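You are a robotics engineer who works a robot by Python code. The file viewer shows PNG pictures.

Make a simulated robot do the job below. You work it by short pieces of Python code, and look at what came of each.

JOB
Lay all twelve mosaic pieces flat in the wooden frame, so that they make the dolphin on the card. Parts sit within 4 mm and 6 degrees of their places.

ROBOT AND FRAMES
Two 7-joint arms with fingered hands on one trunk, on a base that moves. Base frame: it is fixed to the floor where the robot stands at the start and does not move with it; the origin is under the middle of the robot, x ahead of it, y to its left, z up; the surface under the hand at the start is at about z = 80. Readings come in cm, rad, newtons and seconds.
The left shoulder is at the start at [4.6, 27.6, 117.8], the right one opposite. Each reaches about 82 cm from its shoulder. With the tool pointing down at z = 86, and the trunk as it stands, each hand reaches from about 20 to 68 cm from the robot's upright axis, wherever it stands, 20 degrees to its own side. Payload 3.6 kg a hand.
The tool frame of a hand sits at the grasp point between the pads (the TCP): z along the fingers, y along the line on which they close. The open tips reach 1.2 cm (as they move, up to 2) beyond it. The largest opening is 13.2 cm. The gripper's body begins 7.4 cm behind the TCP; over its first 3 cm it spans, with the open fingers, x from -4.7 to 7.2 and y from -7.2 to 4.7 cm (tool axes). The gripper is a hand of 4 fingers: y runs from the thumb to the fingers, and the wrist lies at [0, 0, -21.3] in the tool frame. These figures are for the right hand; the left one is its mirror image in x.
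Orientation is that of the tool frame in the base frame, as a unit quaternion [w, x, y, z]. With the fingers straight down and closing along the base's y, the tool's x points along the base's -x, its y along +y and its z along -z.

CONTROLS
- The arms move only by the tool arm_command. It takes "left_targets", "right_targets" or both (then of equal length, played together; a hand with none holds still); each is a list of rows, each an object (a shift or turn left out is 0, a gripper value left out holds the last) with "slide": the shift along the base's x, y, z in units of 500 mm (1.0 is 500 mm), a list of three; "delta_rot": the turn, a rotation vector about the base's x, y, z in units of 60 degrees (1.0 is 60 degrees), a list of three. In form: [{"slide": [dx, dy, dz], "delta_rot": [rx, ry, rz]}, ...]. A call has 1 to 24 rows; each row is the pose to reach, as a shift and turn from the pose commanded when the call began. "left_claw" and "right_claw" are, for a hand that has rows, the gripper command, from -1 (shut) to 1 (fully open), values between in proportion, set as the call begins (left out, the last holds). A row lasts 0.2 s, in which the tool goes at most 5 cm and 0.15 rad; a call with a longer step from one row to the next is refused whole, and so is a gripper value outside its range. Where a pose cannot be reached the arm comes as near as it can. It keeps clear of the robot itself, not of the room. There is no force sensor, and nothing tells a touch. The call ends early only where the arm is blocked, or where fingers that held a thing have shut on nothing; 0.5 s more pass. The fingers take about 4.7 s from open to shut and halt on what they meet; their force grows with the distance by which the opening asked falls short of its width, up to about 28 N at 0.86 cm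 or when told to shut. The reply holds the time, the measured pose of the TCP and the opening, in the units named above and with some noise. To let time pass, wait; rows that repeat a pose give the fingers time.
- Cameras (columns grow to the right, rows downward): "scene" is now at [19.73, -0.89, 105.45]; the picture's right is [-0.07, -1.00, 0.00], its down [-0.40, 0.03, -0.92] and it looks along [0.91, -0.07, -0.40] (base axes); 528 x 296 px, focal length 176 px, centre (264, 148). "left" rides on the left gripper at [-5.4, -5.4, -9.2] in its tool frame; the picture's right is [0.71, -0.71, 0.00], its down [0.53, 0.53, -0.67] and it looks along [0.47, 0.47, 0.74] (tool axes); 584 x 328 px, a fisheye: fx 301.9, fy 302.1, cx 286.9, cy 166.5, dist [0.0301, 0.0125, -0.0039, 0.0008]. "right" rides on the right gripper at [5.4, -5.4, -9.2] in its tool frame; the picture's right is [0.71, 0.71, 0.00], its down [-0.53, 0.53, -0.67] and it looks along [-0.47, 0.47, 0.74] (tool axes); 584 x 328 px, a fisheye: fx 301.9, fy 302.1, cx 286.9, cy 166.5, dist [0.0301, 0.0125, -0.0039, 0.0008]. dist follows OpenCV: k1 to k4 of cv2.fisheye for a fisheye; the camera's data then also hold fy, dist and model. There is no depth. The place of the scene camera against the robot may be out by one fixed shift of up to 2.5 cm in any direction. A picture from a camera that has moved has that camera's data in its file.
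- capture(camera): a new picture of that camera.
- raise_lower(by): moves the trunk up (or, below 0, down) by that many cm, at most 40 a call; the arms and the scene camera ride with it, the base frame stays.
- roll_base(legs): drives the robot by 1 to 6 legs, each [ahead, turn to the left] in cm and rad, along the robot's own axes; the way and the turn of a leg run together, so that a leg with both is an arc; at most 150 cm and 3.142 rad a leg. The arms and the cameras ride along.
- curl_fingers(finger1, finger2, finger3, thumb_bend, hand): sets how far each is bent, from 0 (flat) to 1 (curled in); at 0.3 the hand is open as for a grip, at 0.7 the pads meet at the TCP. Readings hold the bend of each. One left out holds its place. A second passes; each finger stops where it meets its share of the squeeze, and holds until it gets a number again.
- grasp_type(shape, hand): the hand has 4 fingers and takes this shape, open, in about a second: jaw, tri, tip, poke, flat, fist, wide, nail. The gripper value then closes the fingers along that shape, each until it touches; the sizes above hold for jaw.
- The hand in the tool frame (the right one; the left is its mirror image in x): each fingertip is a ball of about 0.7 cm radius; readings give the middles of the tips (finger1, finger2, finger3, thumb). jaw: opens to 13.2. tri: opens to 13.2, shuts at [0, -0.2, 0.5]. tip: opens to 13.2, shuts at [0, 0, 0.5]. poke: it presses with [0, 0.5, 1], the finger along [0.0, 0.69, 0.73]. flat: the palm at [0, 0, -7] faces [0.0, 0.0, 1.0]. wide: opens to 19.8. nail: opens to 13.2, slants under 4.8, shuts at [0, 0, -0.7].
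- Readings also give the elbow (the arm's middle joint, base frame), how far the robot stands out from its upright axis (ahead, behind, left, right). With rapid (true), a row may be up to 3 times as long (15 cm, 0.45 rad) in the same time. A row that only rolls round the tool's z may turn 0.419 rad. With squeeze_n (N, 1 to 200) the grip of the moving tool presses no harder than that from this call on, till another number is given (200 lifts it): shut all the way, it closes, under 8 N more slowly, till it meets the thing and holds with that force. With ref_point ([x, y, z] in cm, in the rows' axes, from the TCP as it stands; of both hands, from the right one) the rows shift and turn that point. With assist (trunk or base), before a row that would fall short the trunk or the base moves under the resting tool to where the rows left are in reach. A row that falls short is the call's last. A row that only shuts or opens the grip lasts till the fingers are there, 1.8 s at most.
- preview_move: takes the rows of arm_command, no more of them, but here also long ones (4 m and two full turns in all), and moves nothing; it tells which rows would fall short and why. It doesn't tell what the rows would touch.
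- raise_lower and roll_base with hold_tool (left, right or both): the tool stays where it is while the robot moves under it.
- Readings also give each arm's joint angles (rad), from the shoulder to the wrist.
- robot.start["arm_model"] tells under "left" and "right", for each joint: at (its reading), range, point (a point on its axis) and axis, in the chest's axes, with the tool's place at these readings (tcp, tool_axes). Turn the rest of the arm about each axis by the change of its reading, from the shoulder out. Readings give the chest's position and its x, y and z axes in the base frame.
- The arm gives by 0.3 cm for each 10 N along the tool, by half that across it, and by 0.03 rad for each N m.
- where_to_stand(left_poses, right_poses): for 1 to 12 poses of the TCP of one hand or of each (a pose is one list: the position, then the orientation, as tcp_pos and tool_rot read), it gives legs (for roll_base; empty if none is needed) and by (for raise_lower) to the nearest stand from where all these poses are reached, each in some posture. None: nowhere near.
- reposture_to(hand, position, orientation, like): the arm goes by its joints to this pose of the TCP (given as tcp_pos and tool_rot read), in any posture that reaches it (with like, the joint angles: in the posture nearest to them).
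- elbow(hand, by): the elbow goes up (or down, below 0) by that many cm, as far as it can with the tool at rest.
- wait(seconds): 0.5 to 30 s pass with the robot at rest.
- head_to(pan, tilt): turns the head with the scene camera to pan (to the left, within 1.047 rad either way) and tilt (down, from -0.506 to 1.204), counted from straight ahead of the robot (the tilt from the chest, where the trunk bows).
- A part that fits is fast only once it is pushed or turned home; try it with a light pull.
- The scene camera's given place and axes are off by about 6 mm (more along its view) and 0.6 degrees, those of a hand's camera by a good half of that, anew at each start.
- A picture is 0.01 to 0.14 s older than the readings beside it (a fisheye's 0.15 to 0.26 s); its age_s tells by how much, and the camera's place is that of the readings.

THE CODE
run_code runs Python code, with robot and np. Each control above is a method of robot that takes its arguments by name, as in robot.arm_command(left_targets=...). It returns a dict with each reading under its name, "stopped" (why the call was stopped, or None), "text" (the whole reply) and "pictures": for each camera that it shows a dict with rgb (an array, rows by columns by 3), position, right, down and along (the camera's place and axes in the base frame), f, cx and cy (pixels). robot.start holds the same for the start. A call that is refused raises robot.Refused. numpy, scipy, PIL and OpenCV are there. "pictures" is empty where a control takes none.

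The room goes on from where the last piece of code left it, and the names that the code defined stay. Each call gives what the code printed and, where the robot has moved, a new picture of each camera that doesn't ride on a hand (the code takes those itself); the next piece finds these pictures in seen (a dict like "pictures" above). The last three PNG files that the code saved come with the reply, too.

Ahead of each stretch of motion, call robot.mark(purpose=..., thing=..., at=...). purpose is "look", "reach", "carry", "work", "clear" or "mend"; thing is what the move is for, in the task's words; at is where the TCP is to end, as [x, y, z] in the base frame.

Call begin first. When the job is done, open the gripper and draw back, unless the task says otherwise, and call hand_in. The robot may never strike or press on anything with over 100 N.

Request:
begin()

```text
The code runs in /workdir/runs/start0.
t: 0.0
left_tcp_pos: [42.21, 18.12, 110.32]
left_tool_rot: [-0.001, 0.001, 1.0, 0.001]
left_width: 13.19
left_shape: jaw
left_bend: [0.3, 0.3, 0.3, 0.3]
left_fingertips: [[-7.32, 0.01, 0.45], [-0.04, 7.33, 0.53], [7.26, 0.0, 0.44], [-0.1, -7.32, 0.5]]
left_joint angles: [1.656, 0.995, -1.112, 1.838, -1.271, 1.752, -0.328]
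left_elbow: [30.28, 43.96, 125.9]
right_tcp_pos: [37.22, -19.09, 108.86]
right_tool_rot: [-0.001, 0.0, 1.0, 0.0]
right_width: 13.2
right_shape: jaw
right_bend: [0.3, 0.3, 0.3, 0.3]
right_fingertips: [[7.25, 0.04, 0.53], [0.0, 7.17, 0.47], [-7.2, -0.08, 0.55], [-0.02, -7.23, 0.56]]
right_joint angles: [1.524, 1.044, -0.96, 2.056, 1.868, -1.796, -0.182]
right_elbow: [29.29, -45.83, 123.14]
trunk travel left (down, up): [-43.4, 24.2]
robot x, y, heading: [-0.19, 0.05, 0.002]
stands out: [50.1, 25.0, 50.1, 52.7]
chest position: [0.65, 0.07, 115.57]
chest axes: [[0.9996, -0.0001, -0.0266], [0.0001, 1.0, 0.0], [0.0266, 0.0, 0.9996]]
head pan, tilt: [-0.073, 0.41]
at 0 s; pictures: scene
```

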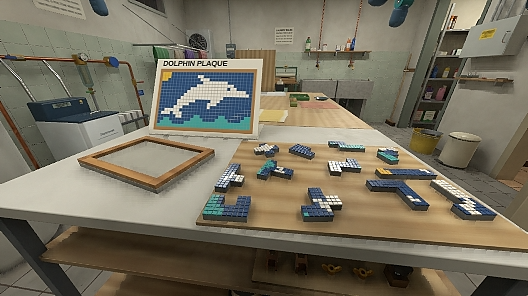

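```python
import numpy as np, cv2
from PIL import Image
print(robot.start.keys())
for k,v in robot.start.items():
    if k not in('pictures',): print(k, v)
P={}
for c in ['scene','left','right']:
    r=robot.capture(camera=c)
    p=r['pictures'][c]
    P[c]=p
    print(c,{k:v for k,v in p.items() if k!='rgb'})
    Image.fromarray(p['rgb']).resize((p['rgb'].shape[1]*3,p['rgb'].shape[0]*3),Image.LANCZOS).save(c+'.png')
```

```text
dict_keys(['stopped', 'text', 't', 'left_tcp_pos', 'left_tool_rot', 'left_width', 'left_shape', 'left_bend', 'left_fingertips', 'left_joint angles', 'left_elbow', 'right_tcp_pos', 'right_tool_rot', 'right_width', 'right_shape', 'right_bend', 'right_fingertips', 'right_joint angles', 'right_elbow', 'trunk travel left (down, up)', 'robot x, y, heading', 'stands out', 'chest position', 'chest axes', 'head pan, tilt', 'pictures', 'arm_model'])
stopped None
text t: 0.0
left_tcp_pos: [42.21, 18.12, 110.32]
left_tool_rot: [-0.001, 0.001, 1.0, 0.001]
left_width: 13.19
left_shape: jaw
left_bend: [0.3, 0.3, 0.3, 0.3]
left_fingertips: [[-7.32, 0.01, 0.45], [-0.04, 7.33, 0.53], [7.26, 0.0, 0.44], [-0.1, -7.32, 0.5]]
left_joint angles: [1.656, 0.995, -1.112, 1.838, -1.271, 1.752, -0.328]
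left_elbow: [30.28, 43.96, 125.9]
right_tcp_pos: [37.22, -19.09, 108.86]
right_tool_rot: [-0.001, 0.0, 1.0, 0.0]
right_width: 13.2
right_shape: jaw
right_bend: [0.3, 0.3, 0.3, 0.3]
right_fingertips: [[7.25, 0.04, 0.53], [0.0, 7.17, 0.47], [-7.2, -0.08, 0.55], [-0.02, -7.23, 0.56]]
right_joint angles: [1.524, 1.044, -0.96, 2.056, 1.868, -1.796, -0.182]
right_elbow: [29.29, -45.83, 123.14]
trunk travel left (down, up): [-43.4, 24.2]
robot x, y, heading: [-0.19, 0.05, 0.002]
stands out: [50.1, 25.0, 50.1, 52.7]
chest position: [0.65, 0.07, 115.57]
chest axes: [[0.9996, -0.0001, -0.0266], [0.0001, 1.0, 0.0], [0.0266, 0.0, 0.9996]]
head pan, tilt: [-0.073, 0.41]
t 0.0
left_tcp_pos [42.21, 18.12, 110.32]
left_tool_rot [-0.001, 0.001, 1.0, 0.001]
left_width 13.19
left_shape jaw
left_bend [0.3, 0.3, 0.3, 0.3]
left_fingertips [[-7.32, 0.01, 0.45], [-0.04, 7.33, 0.53], [7.26, 0.0, 0.44], [-0.1, -7.32, 0.5]]
left_joint angles [1.656, 0.995, -1.112, 1.838, -1.271, 1.752, -0.328]
left_elbow [30.28, 43.96, 125.9]
right_tcp_pos [37.22, -19.09, 108.86]
right_tool_rot [-0.001, 0.0, 1.0, 0.0]
right_width 13.2
right_shape jaw
right_bend [0.3, 0.3, 0.3, 0.3]
right_fingertips [[7.25, 0.04, 0.53], [0.0, 7.17, 0.47], [-7.2, -0.08, 0.55], [-0.02, -7.23, 0.56]]
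right_joint angles [1.524, 1.044, -0.96, 2.056, 1.868, -1.796, -0.182]
right_elbow [29.29, -45.83, 123.14]
trunk travel left (down, up) [-43.4, 24.2]
robot x, y, heading [-0.19, 0.05, 0.002]
stands out [50.1, 25.0, 50.1, 52.7]
chest position [0.65, 0.07, 115.57]
chest axes [[0.9996, -0.0001, -0.0266], [0.0001, 1.0, 0.0], [0.0266, 0.0, 0.9996]]
head pan, tilt [-0.073, 0.41]
arm_model {'left': {'at': [1.65684, 0.99554, -1.11265, 1.83853, -1.27025, 1.75231, -0.32865], 'range': [[-1.15192, 2.96706], [-0.40143, 2.56563], [-2.56563, 2.56563], [0.03491, 2.51327], [-2.86234, 2.86234], [-2.00713, 2.00713], [-3.00197, 3.00197]], 'point': [[1.89, 21.46, 0.15], [3.89, 27.62, 2.24], [11.05, 33.16, 4.61], [29.3, 43.77, 10.91], [34.75, 36.24, 13.56], [40.88, 18.01, 17.26], [41.03, 18.01, 11.76]], 'axis': [[0.0003, -0.9553, -0.2955], [-0.0869, -0.2944, 0.9517], [-0.7646, -0.5927, -0.2532], [0.3604, -0.0675, -0.9304], [-0.3131, 0.9308, -0.1888], [0.946, 0.3232, 0.0247], [-0.0262, 0.0001, 0.9997]], 'slides': [False, False, False, False, False, False, False], 'tcp': [41.44, 18.01, -4.02], 'tool_axes': [[-0.9997, -0.0004, -0.0262], [-0.0004, 1.0, -0.0001], [0.0262, -0.0001, -0.9997]]}, 'right': {'at': [1.52367, 1.04318, -0.95906, 2.05565, 1.86715, -1.79577, -0.18204], 'range': [[-1.15192, 2.96706], [-0.40143, 2.56563], [-2.56563, 2.56563], [0.03491, 2.51327], [-2.86234, 2.86234], [-2.00713, 2.00713], [-3.00197, 3.00197]], 'point': [[1.89, -21.46, 0.15], [3.9, -27.69, 1.98], [10.78, -33.84, 3.55], [28.53, -46.03, 8.21], [32.79, -37.89, 11.21], [36.12, -19.11, 15.67], [36.27, -19.11, 10.17]], 'axis': [[-0.0003, -0.9553, 0.2955], [-0.0463, -0.2952, -0.9543], [0.7354, -0.6566, 0.1674], [-0.3503, -0.1569, 0.9234], [0.1704, 0.9587, 0.2275], [0.9832, -0.1809, 0.026], [0.0264, 0.0, -0.9997]], 'slides':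 [False, False, False, False, False, False, False], 'tcp': [36.69, -19.11, -5.62], 'tool_axes': [[-0.9997, -0.0002, -0.0264], [-0.0002, 1.0, 0.0], [0.0264, 0.0, -0.9997]]}}
scene {'position': array([ 19.73,  -0.89, 105.45]), 'right': array([-7.370e-02, -9.973e-01,  1.000e-04]), 'down': array([-0.398 ,  0.0293, -0.9169]), 'along': array([ 0.9144, -0.0676, -0.399 ]), 'f': 175.5, 'cx': 264.0, 'cy': 148.0, 'age_s': 0.024}
left {'position': array([ 47.54,  12.66, 119.74]), 'right': array([-0.7071, -0.7071,  0.0016]), 'down': array([-0.5247,  0.5263,  0.6691]), 'along': array([-0.474 ,  0.4722, -0.7431]), 'f': 301.9, 'cx': 286.9, 'cy': 166.5, 'fy': 302.1, 'dist': array([ 0.0301,  0.0125, -0.0039,  0.0008]), 'model': 'fisheye', 'age_s': 0.183}
right {'position': array([ 31.87, -24.58, 117.89]), 'right': array([-7.069e-01,  7.073e-01,  5.000e-04]), 'down': array([0.5271, 0.5262, 0.6673]), 'along': array([ 0.4718,  0.472 , -0.7447]), 'f': 301.9, 'cx': 286.9, 'cy': 166.5, 'fy': 302.1, 'dist': array([ 0.0301,  0.0125, -0.0039,  0.0008]), 'model': 'fisheye', 'age_s': 0.206}
at 0 s; pictures: scene.png, left.png, right.png
```

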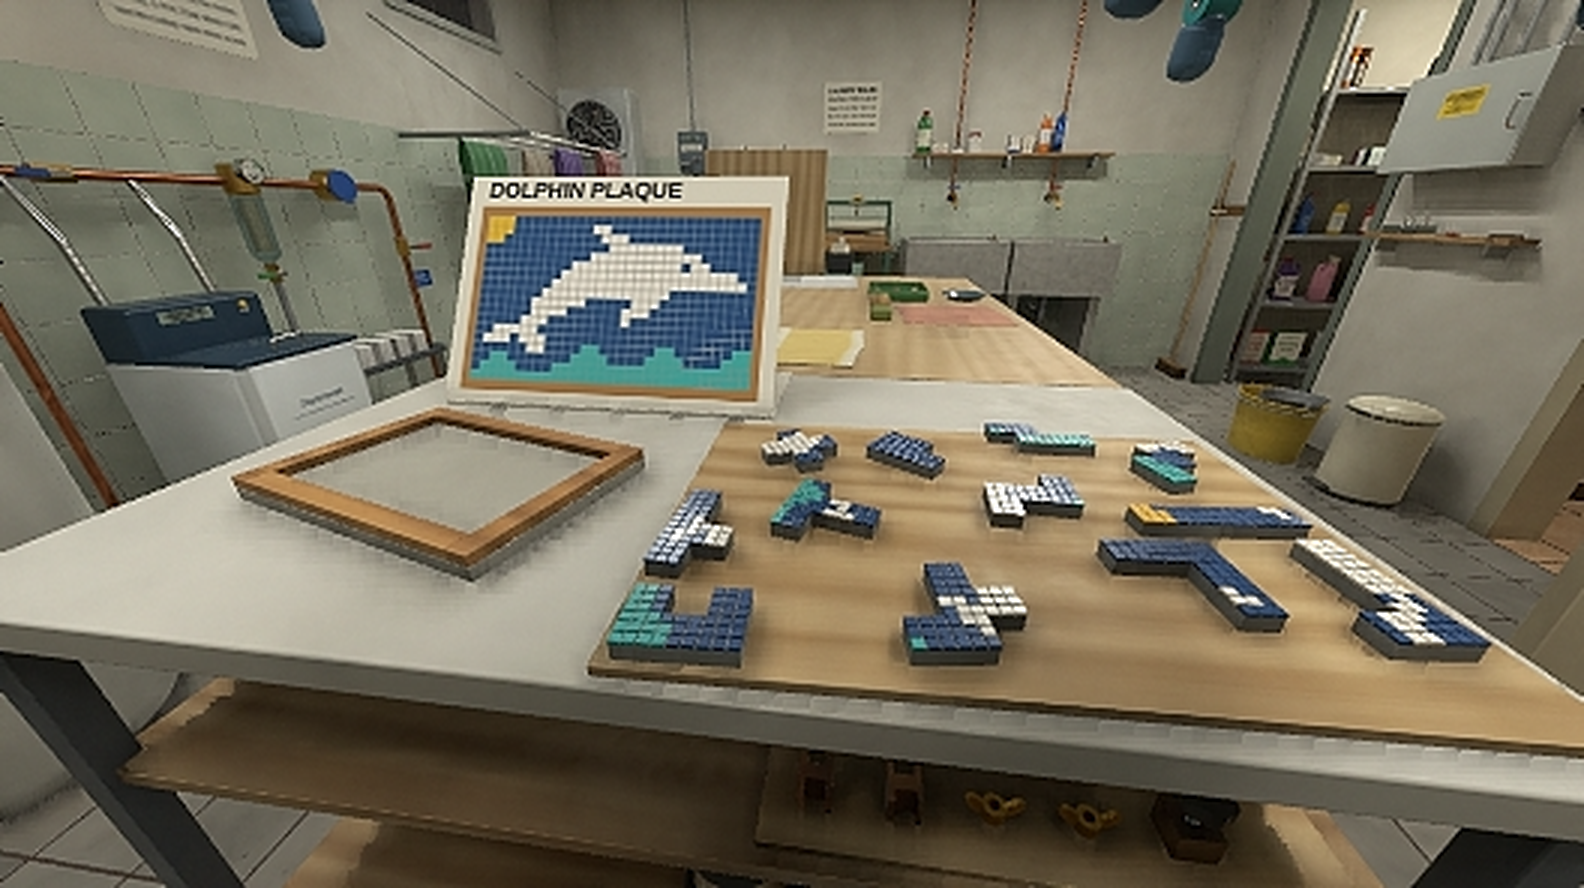

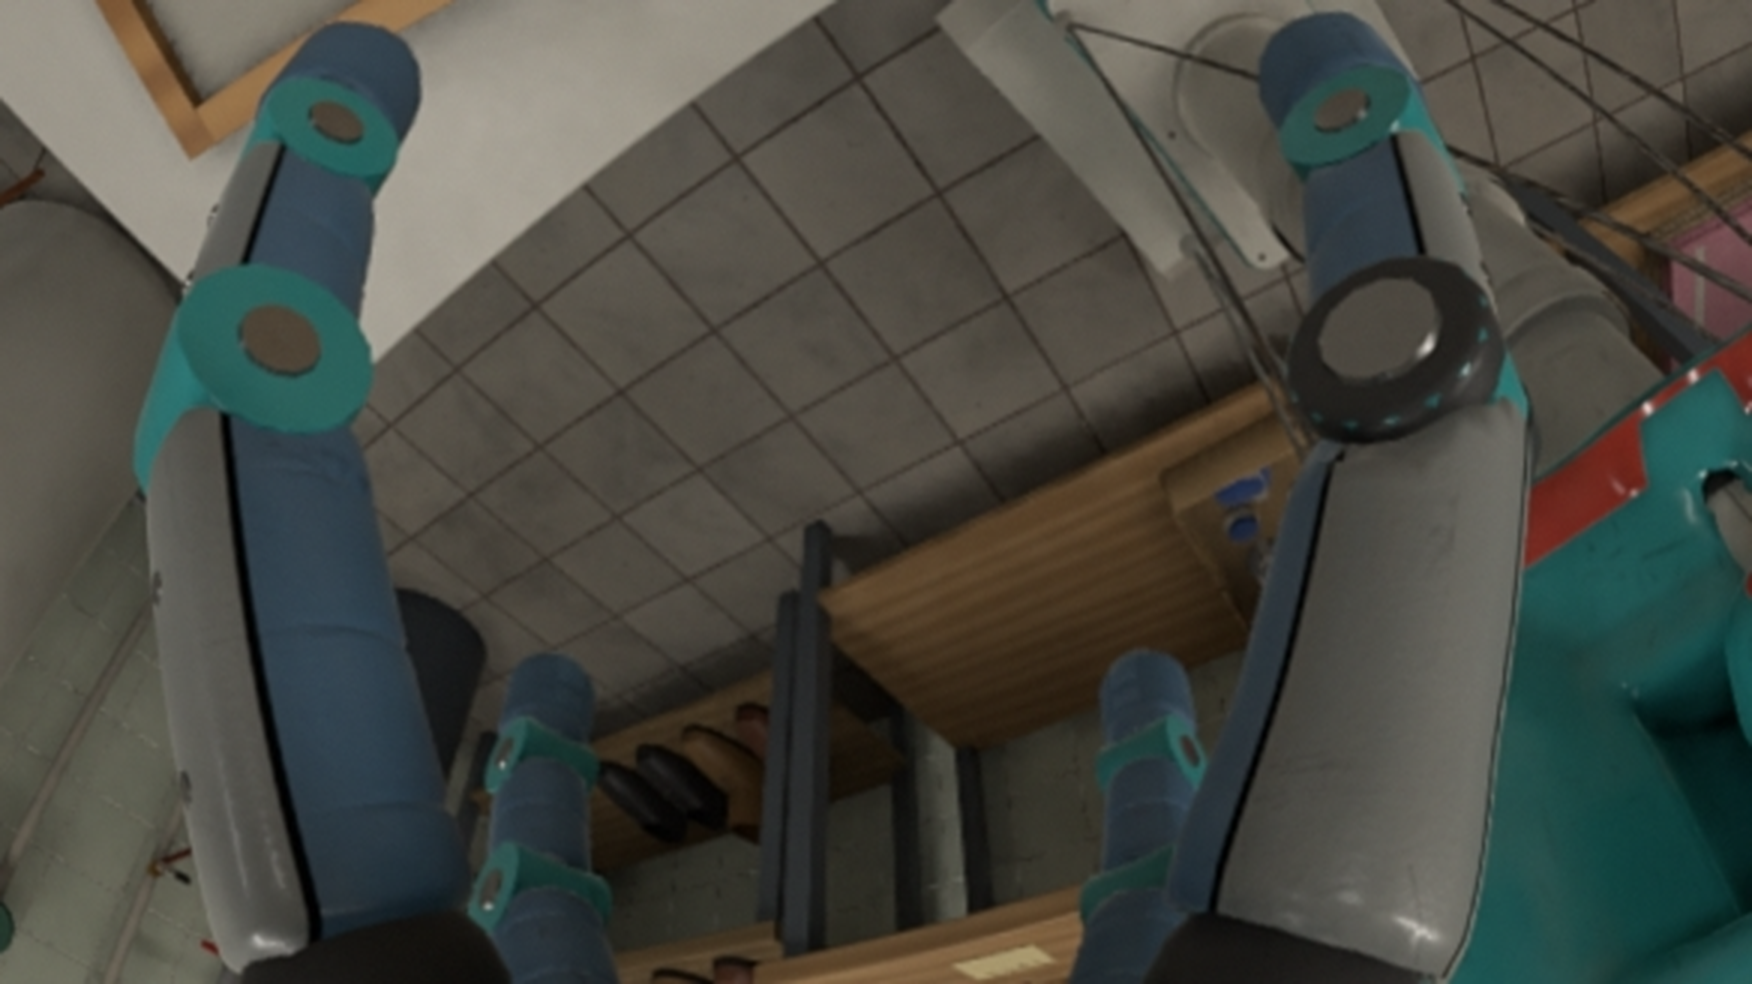

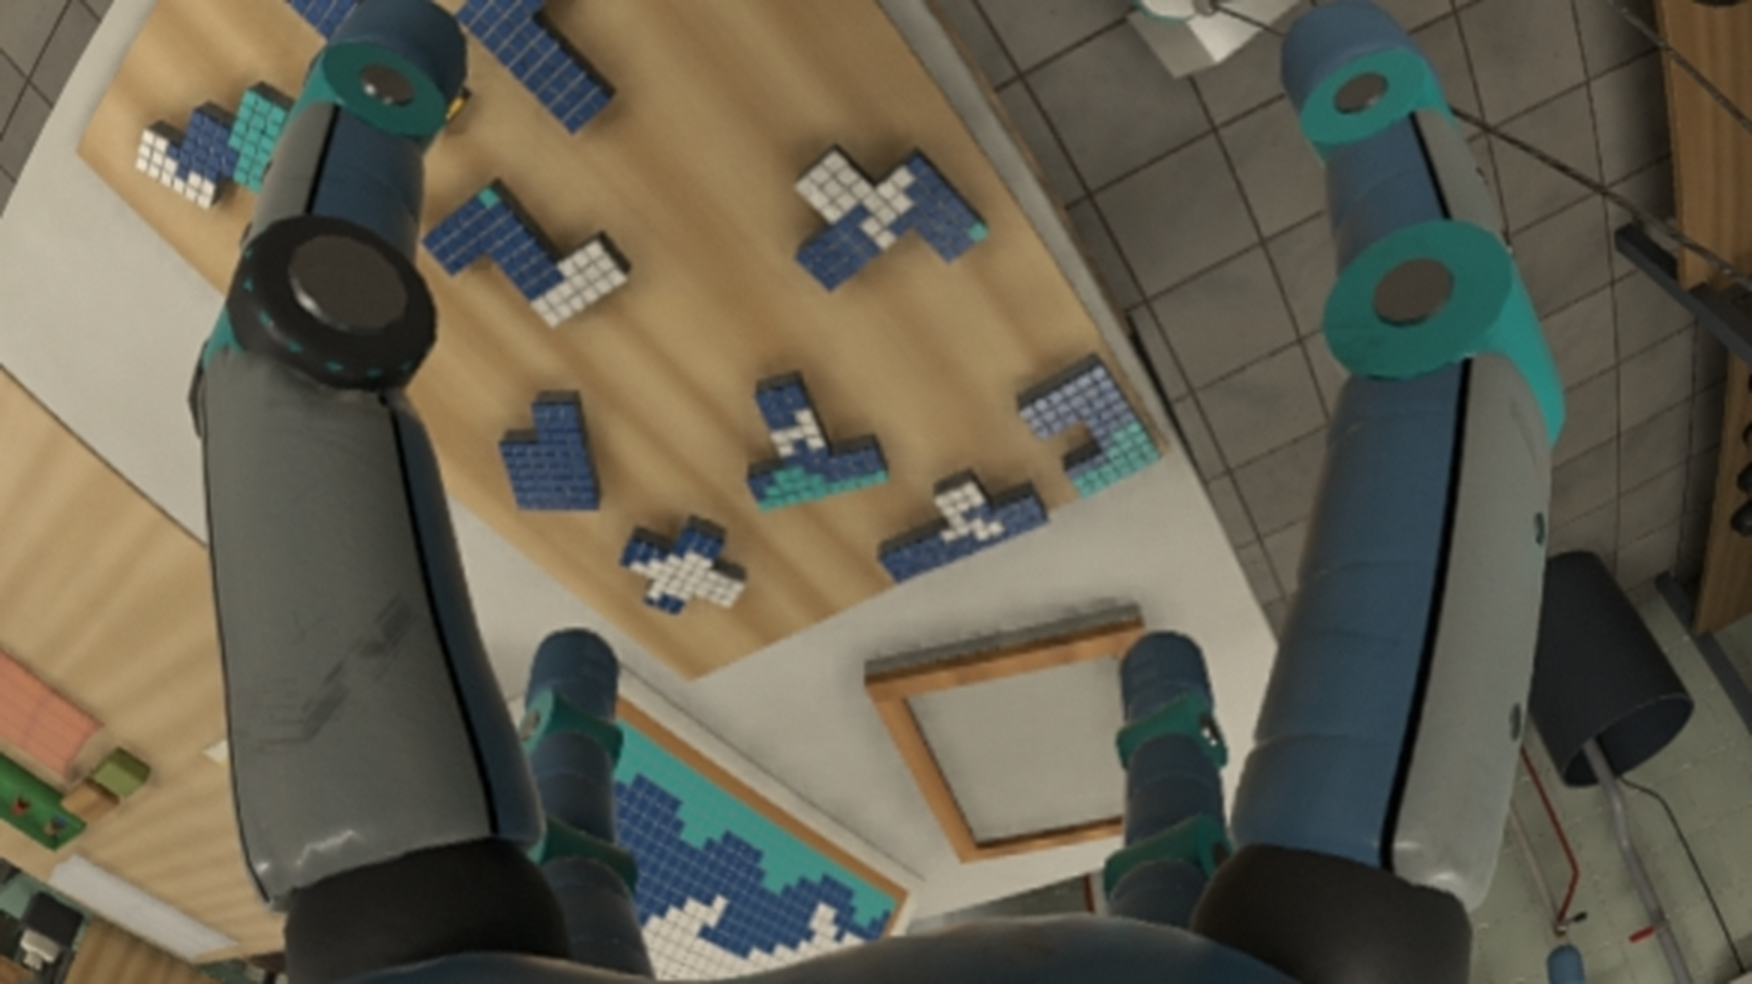

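```python
import numpy as np, cv2, pickle
from scipy.spatial.transform import Rotation as Rot
def proj(p,X):
    X=np.asarray(X,float); d=X-p['position']
    x=d@p['right']; y=d@p['down']; z=d@p['along']
    if p.get('model')=='fisheye':
        r=np.hypot(x,y); th=np.arctan2(r,z); k=p['dist']
        td=th*(1+k[0]*th**2+k[1]*th**4+k[2]*th**6+k[3]*th**8)
        s=td/np.maximum(r,1e-9)
        return np.stack([p['f']*x*s+p['cx'],p['fy']*y*s+p['cy']],-1)
    z=np.where(z<1e-3,1e-3,z)
    return np.stack([p['f']*x/z+p['cx'],p['f']*y/z+p['cy']],-1)
def ray(p,uv):
    uv=np.asarray(uv,float)
    a=(uv[...,0]-p['cx'])/p['f']; b=(uv[...,1]-p['cy'])/p.get('fy',p['f'])
    if p.get('model')=='fisheye':
        td=np.hypot(a,b); th=td.copy(); k=p['dist']
        for i in range(20): th=td/(1+k[0]*th**2+k[1]*th**4+k[2]*th**6+k[3]*th**8)
        s=np.sin(th)/np.maximum(td,1e-9); x,y,z=a*s,b*s,np.cos(th)
    else: x,y,z=a,b,np.ones_like(a)
    d=x[...,None]*p['right']+y[...,None]*p['down']+z[...,None]*p['along']
    return d/np.linalg.norm(d,axis=-1,keepdims=True)
def onz(p,uv,z):
    d=ray(p,uv); t=(z-p['position'][2])/d[...,2]
    return p['position']+d*t[...,None]
def ortho(p,z,x0,x1,y0,y1,s=20,grid=True,img=None):
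    # up = +x, left = +y
    xs=x1-(np.arange(int((x1-x0)*s))+.5)/s; ys=y1-(np.arange(int((y1-y0)*s))+.5)/s
    X=np.stack(list(np.meshgrid(xs,ys,indexing='ij'))+[np.full((len(xs),len(ys)),z)],-1)
    uv=proj(p,X).astype(np.float32)
    im=cv2.remap(p['rgb'] if img is None else img,uv[...,0],uv[...,1],cv2.INTER_CUBIC)
    if grid:
        im=im.copy(); st=5 if s<40 else 2
        for x in range(int(np.ceil(x0/st))*st,int(x1)+1,st):
            r=int((x1-x)*s); cv2.line(im,(0,r),(12,r),(255,0,0),1); cv2.putText(im,str(x),(14,r+4),0,.45,(255,0,0),1)
            for y in range(int(np.ceil(y0/st))*st,int(y1)+1,st):
                cv2.circle(im,(int((y1-y)*s),r),1,(255,0,0),-1)
        for y in range(int(np.ceil(y0/st))*st,int(y1)+1,st):
            c=int((y1-y)*s); cv2.line(im,(c,0),(c,12),(255,0,0),1); cv2.putText(im,str(y),(c-8,26),0,.45,(255,0,0),1)
    return im
def save(im,n): Image.fromarray(np.clip(im,0,255).astype(np.uint8)).save(n)
def cap(c,n=1):
    ps=[robot.capture(camera=c)['pictures'][c] for i in range(n)]
    p=dict(ps[-1]); p['rgb']=np.mean([q['rgb'].astype(float) for q in ps],0).round().astype(np.uint8)
    for k in ('position','right','down','along'): p[k]=np.mean([q[k] for q in ps],0)
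    return p
S0=cap('scene',6); R0=cap('right',4); L0=cap('left',4)
print(S0['position'],R0['position'],L0['position'])
save(ortho(S0,81.5,30,85,-45,45,18),'a.png')
save(ortho(R0,81.5,30,85,-45,45,18),'b.png')
save(cv2.resize(S0['rgb'][50:145,140:275],None,fx=11,fy=11,interpolation=cv2.INTER_CUBIC),'c.png')
```

```text
[ 19.73  -0.89 105.45] [ 31.87 -24.58 117.89] [ 47.54  12.66 119.74]
at 0 s; pictures: a.png, b.png, c.png
```

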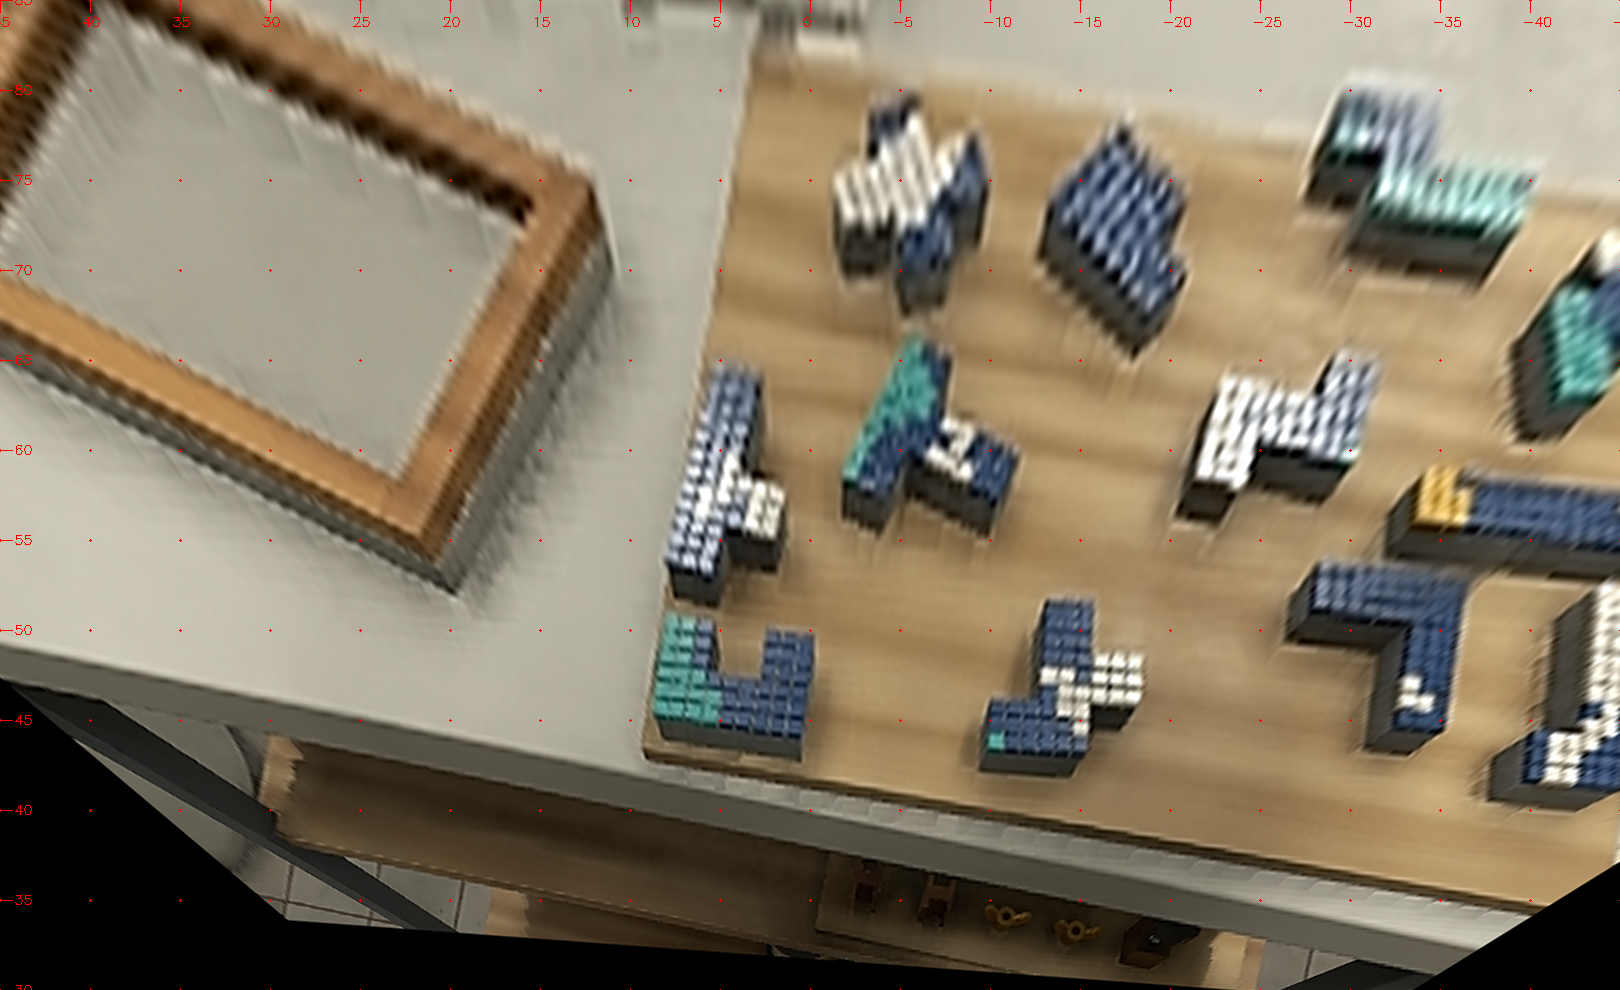

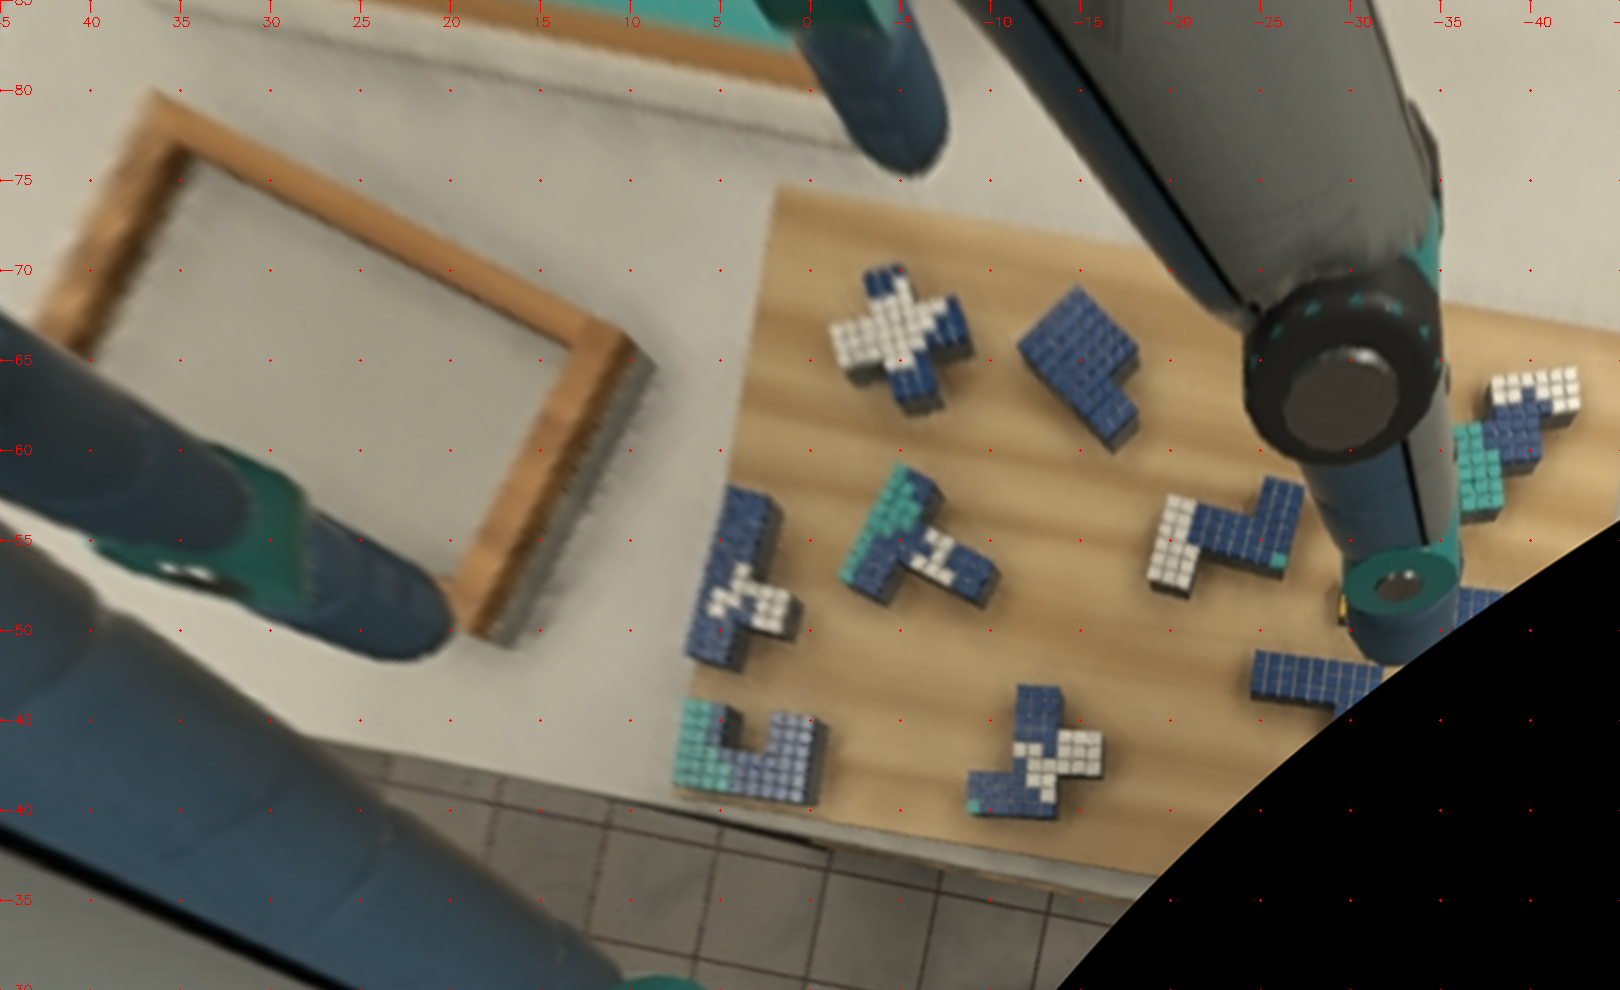

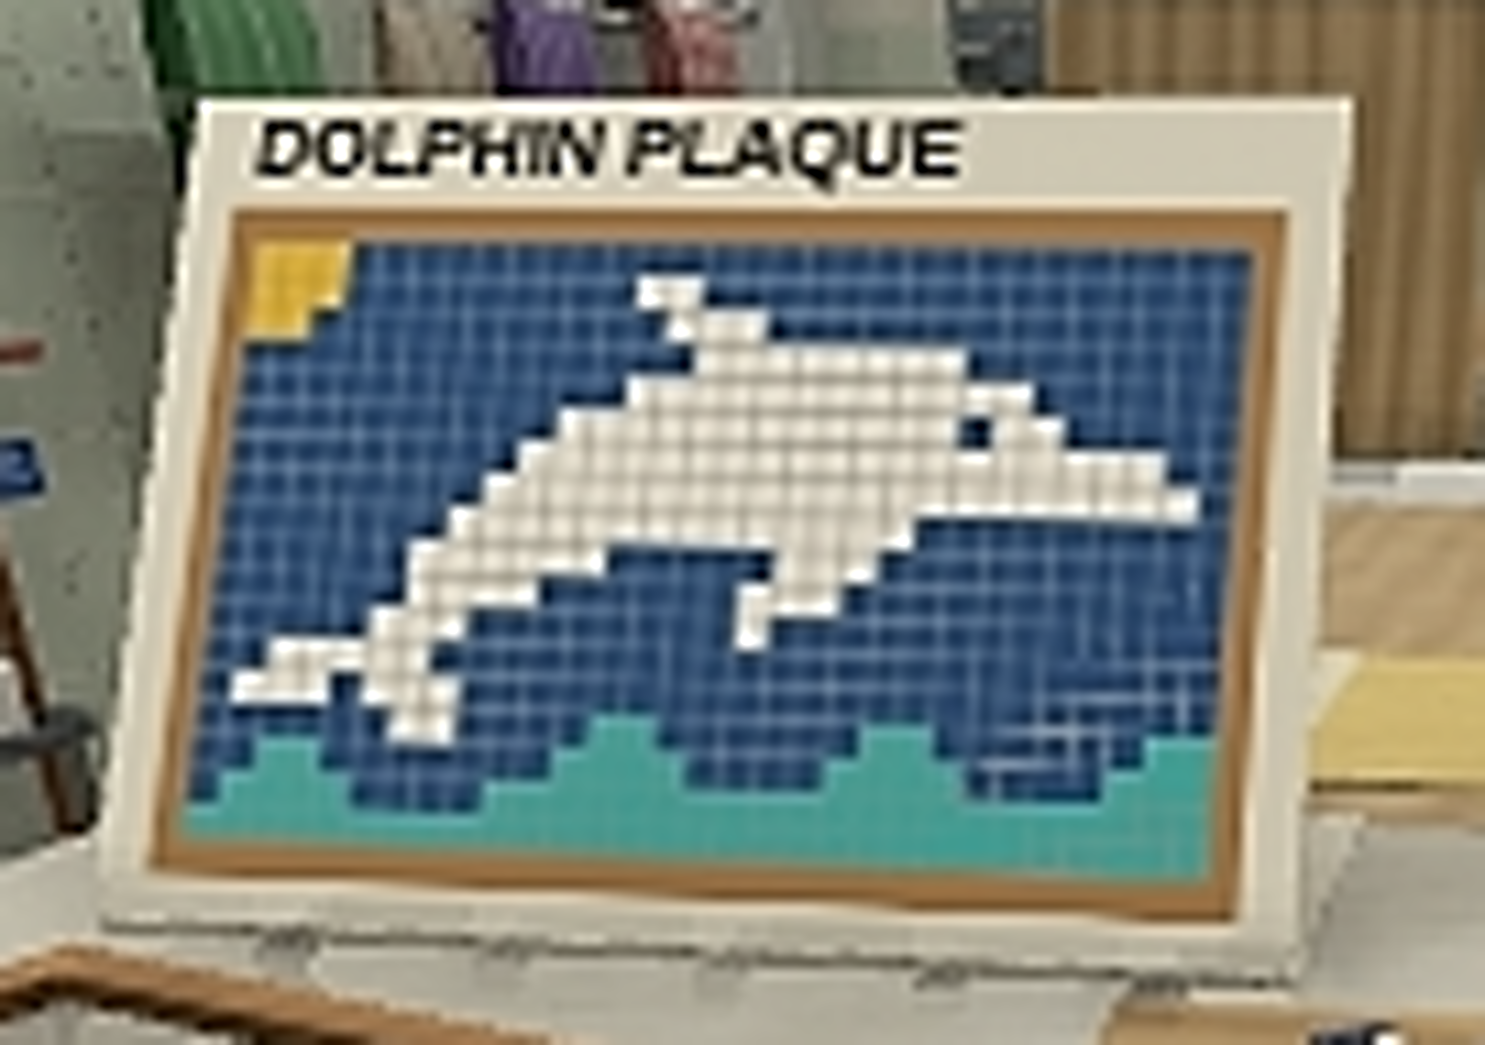

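```python
big=cv2.resize(S0['rgb'][50:145,140:275],None,fx=11,fy=11,interpolation=cv2.INTER_CUBIC)
src=np.float32([[254,241],[1255,250],[1205,882],[181,836]]); dst=np.float32([[0,0],[1200,0],[1200,720],[0,720]])
H=cv2.getPerspectiveTransform(src,dst); card=cv2.warpPerspective(big,H,(1200,720))
cols={'b':(45,75,115),'W':(215,208,190),'t':(62,165,145),'Y':(210,170,50)}
CARD=[]
for r in range(18):
    s=''
    for c in range(30):
        m=card[r*40+10:r*40+30,c*40+10:c*40+30].reshape(-1,3).mean(0)
        s+=min(cols,key=lambda k:np.linalg.norm(m-cols[k]))
    CARD.append(s)
for i,s in enumerate(CARD):
    if i%3==0: print()
    print(' '.join(s[j:j+3] for j in range(0,30,3)).replace('b','.'))
cc=card.copy()
for i in range(11): cv2.line(cc,(i*120,0),(i*120,720),(255,0,0),1)
for i in range(7): cv2.line(cc,(0,i*120),(1200,i*120),(255,0,0),1)
save(cc,'a.png')
save(ortho(S0,83.5,30,80,-55,10,24),'b.png')
```

```text
YYY ... ... ... ... ... ... ... ... ...
YYY ... ... ... WW. ... ... ... ... ...
YY. ... ... ... .WW W.. ... ... ... ...

... ... ... ... ..W WWW WWW W.. ... ...
... ... ... ... WWW WWW WWW WWW ... ...
... ... ... .WW WWW WWW WWW W.W W.. ...

... ... ... WWW WWW WWW WWW WWW WWW W..
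... ... ..W WWW WWW WWW WWW WWW WWW WW.
... ... .WW WWW WWW WWW WWW ... ... ...

... ... WWW WWW ... ..W WW. ... ... ...
... ... WWW W.. ... .WW W.. ... ... ...
... ..W WW. ... ... .W. ... ... ... ...

..W WWW W.. ... ... ... ... ... ... ...
.WW W.W WW. ... ... ... ... ... ... ...
... ... WW. ... tt. ... ..t t.. ... .tt

..t t.. ... ..t ttt ... .tt tt. ... ttt
.tt tt. ... ttt ttt ttt ttt ttt ttt ttt
ttt ttt ttt ttt ttt ttt ttt ttt ttt ttt
at 0 s; pictures: a.png, b.png
```

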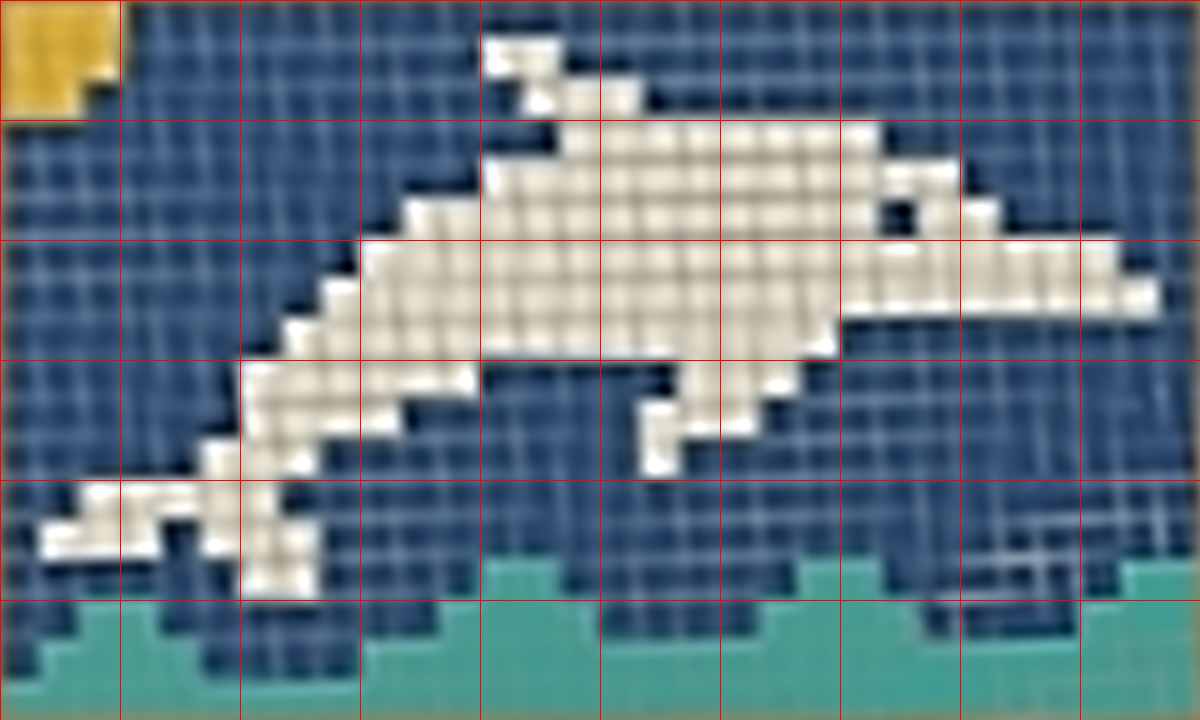

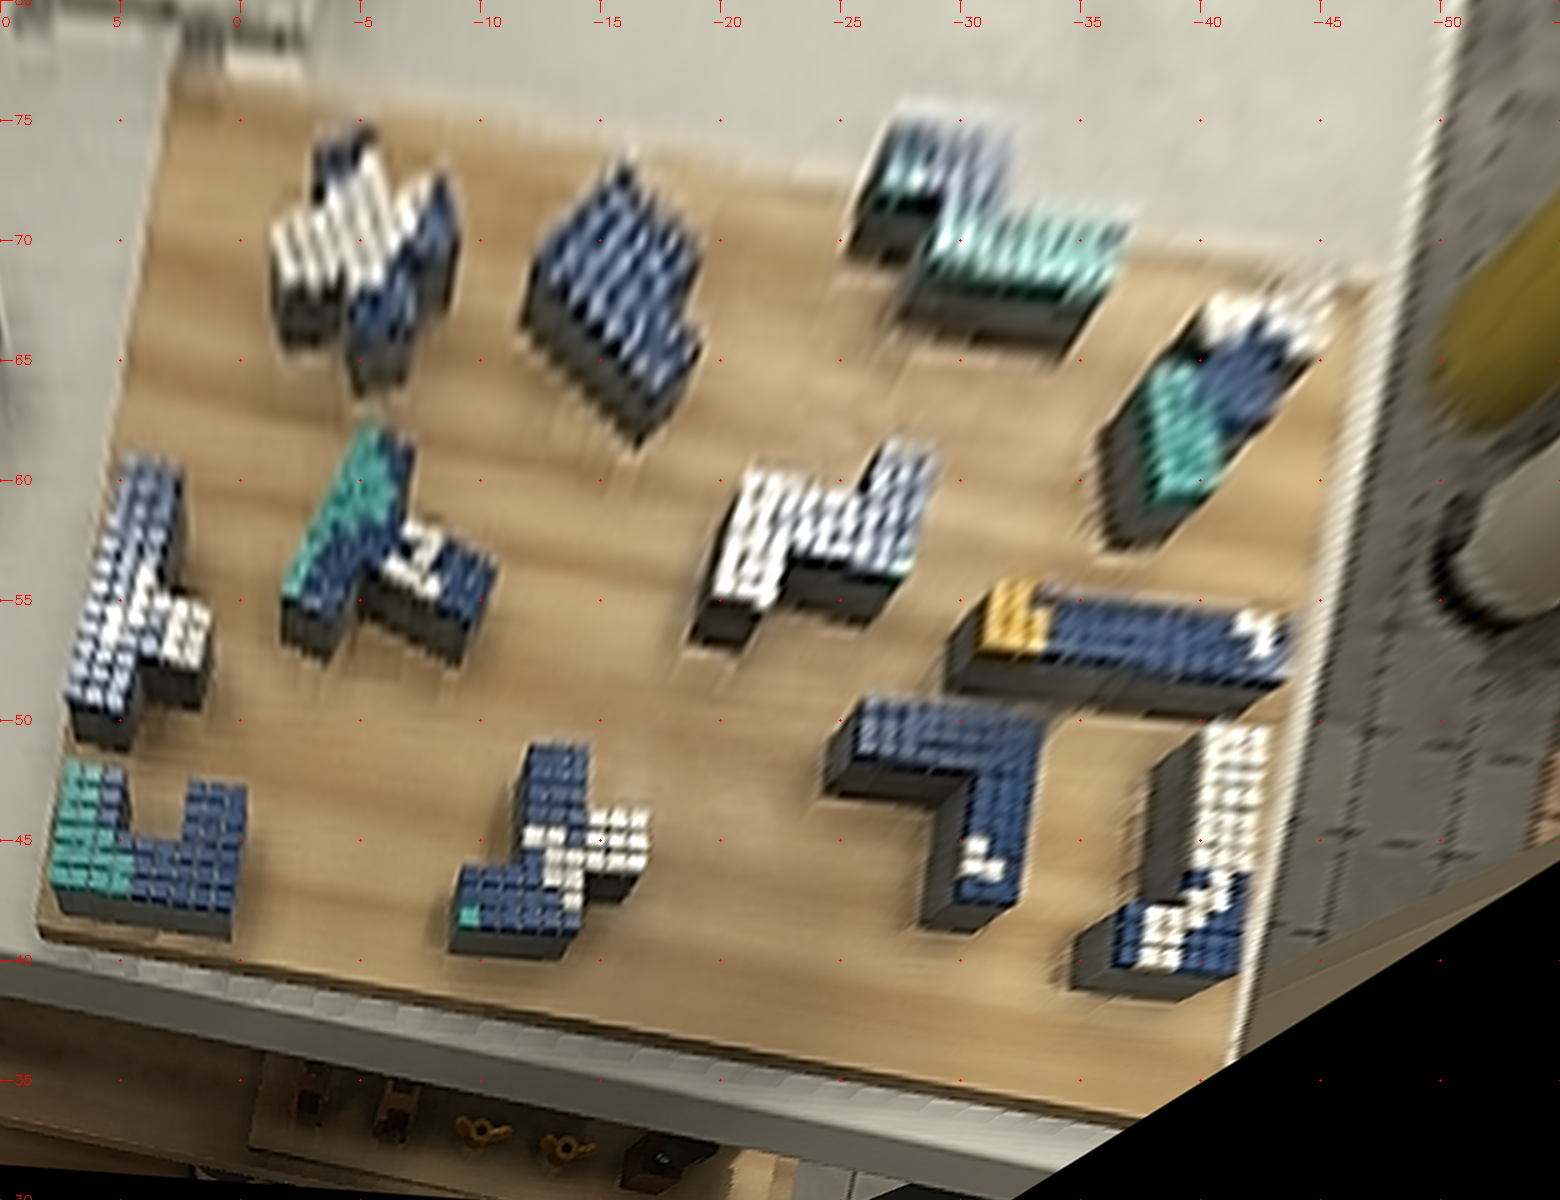

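```python
a=ortho(R0,82,40,82,5,50,20); b=ortho(L0,82,40,82,5,50,20)
save(np.hstack([a,b]),'a.png')
save(ortho(R0,82,35,73,-22,10,40),'b.png')
save(cv2.resize(R0['rgb'][110:300,230:410],None,fx=7,fy=7,interpolation=cv2.INTER_CUBIC),'c.png')
```

```text
at 0 s; pictures: a.png, b.png, c.png
```

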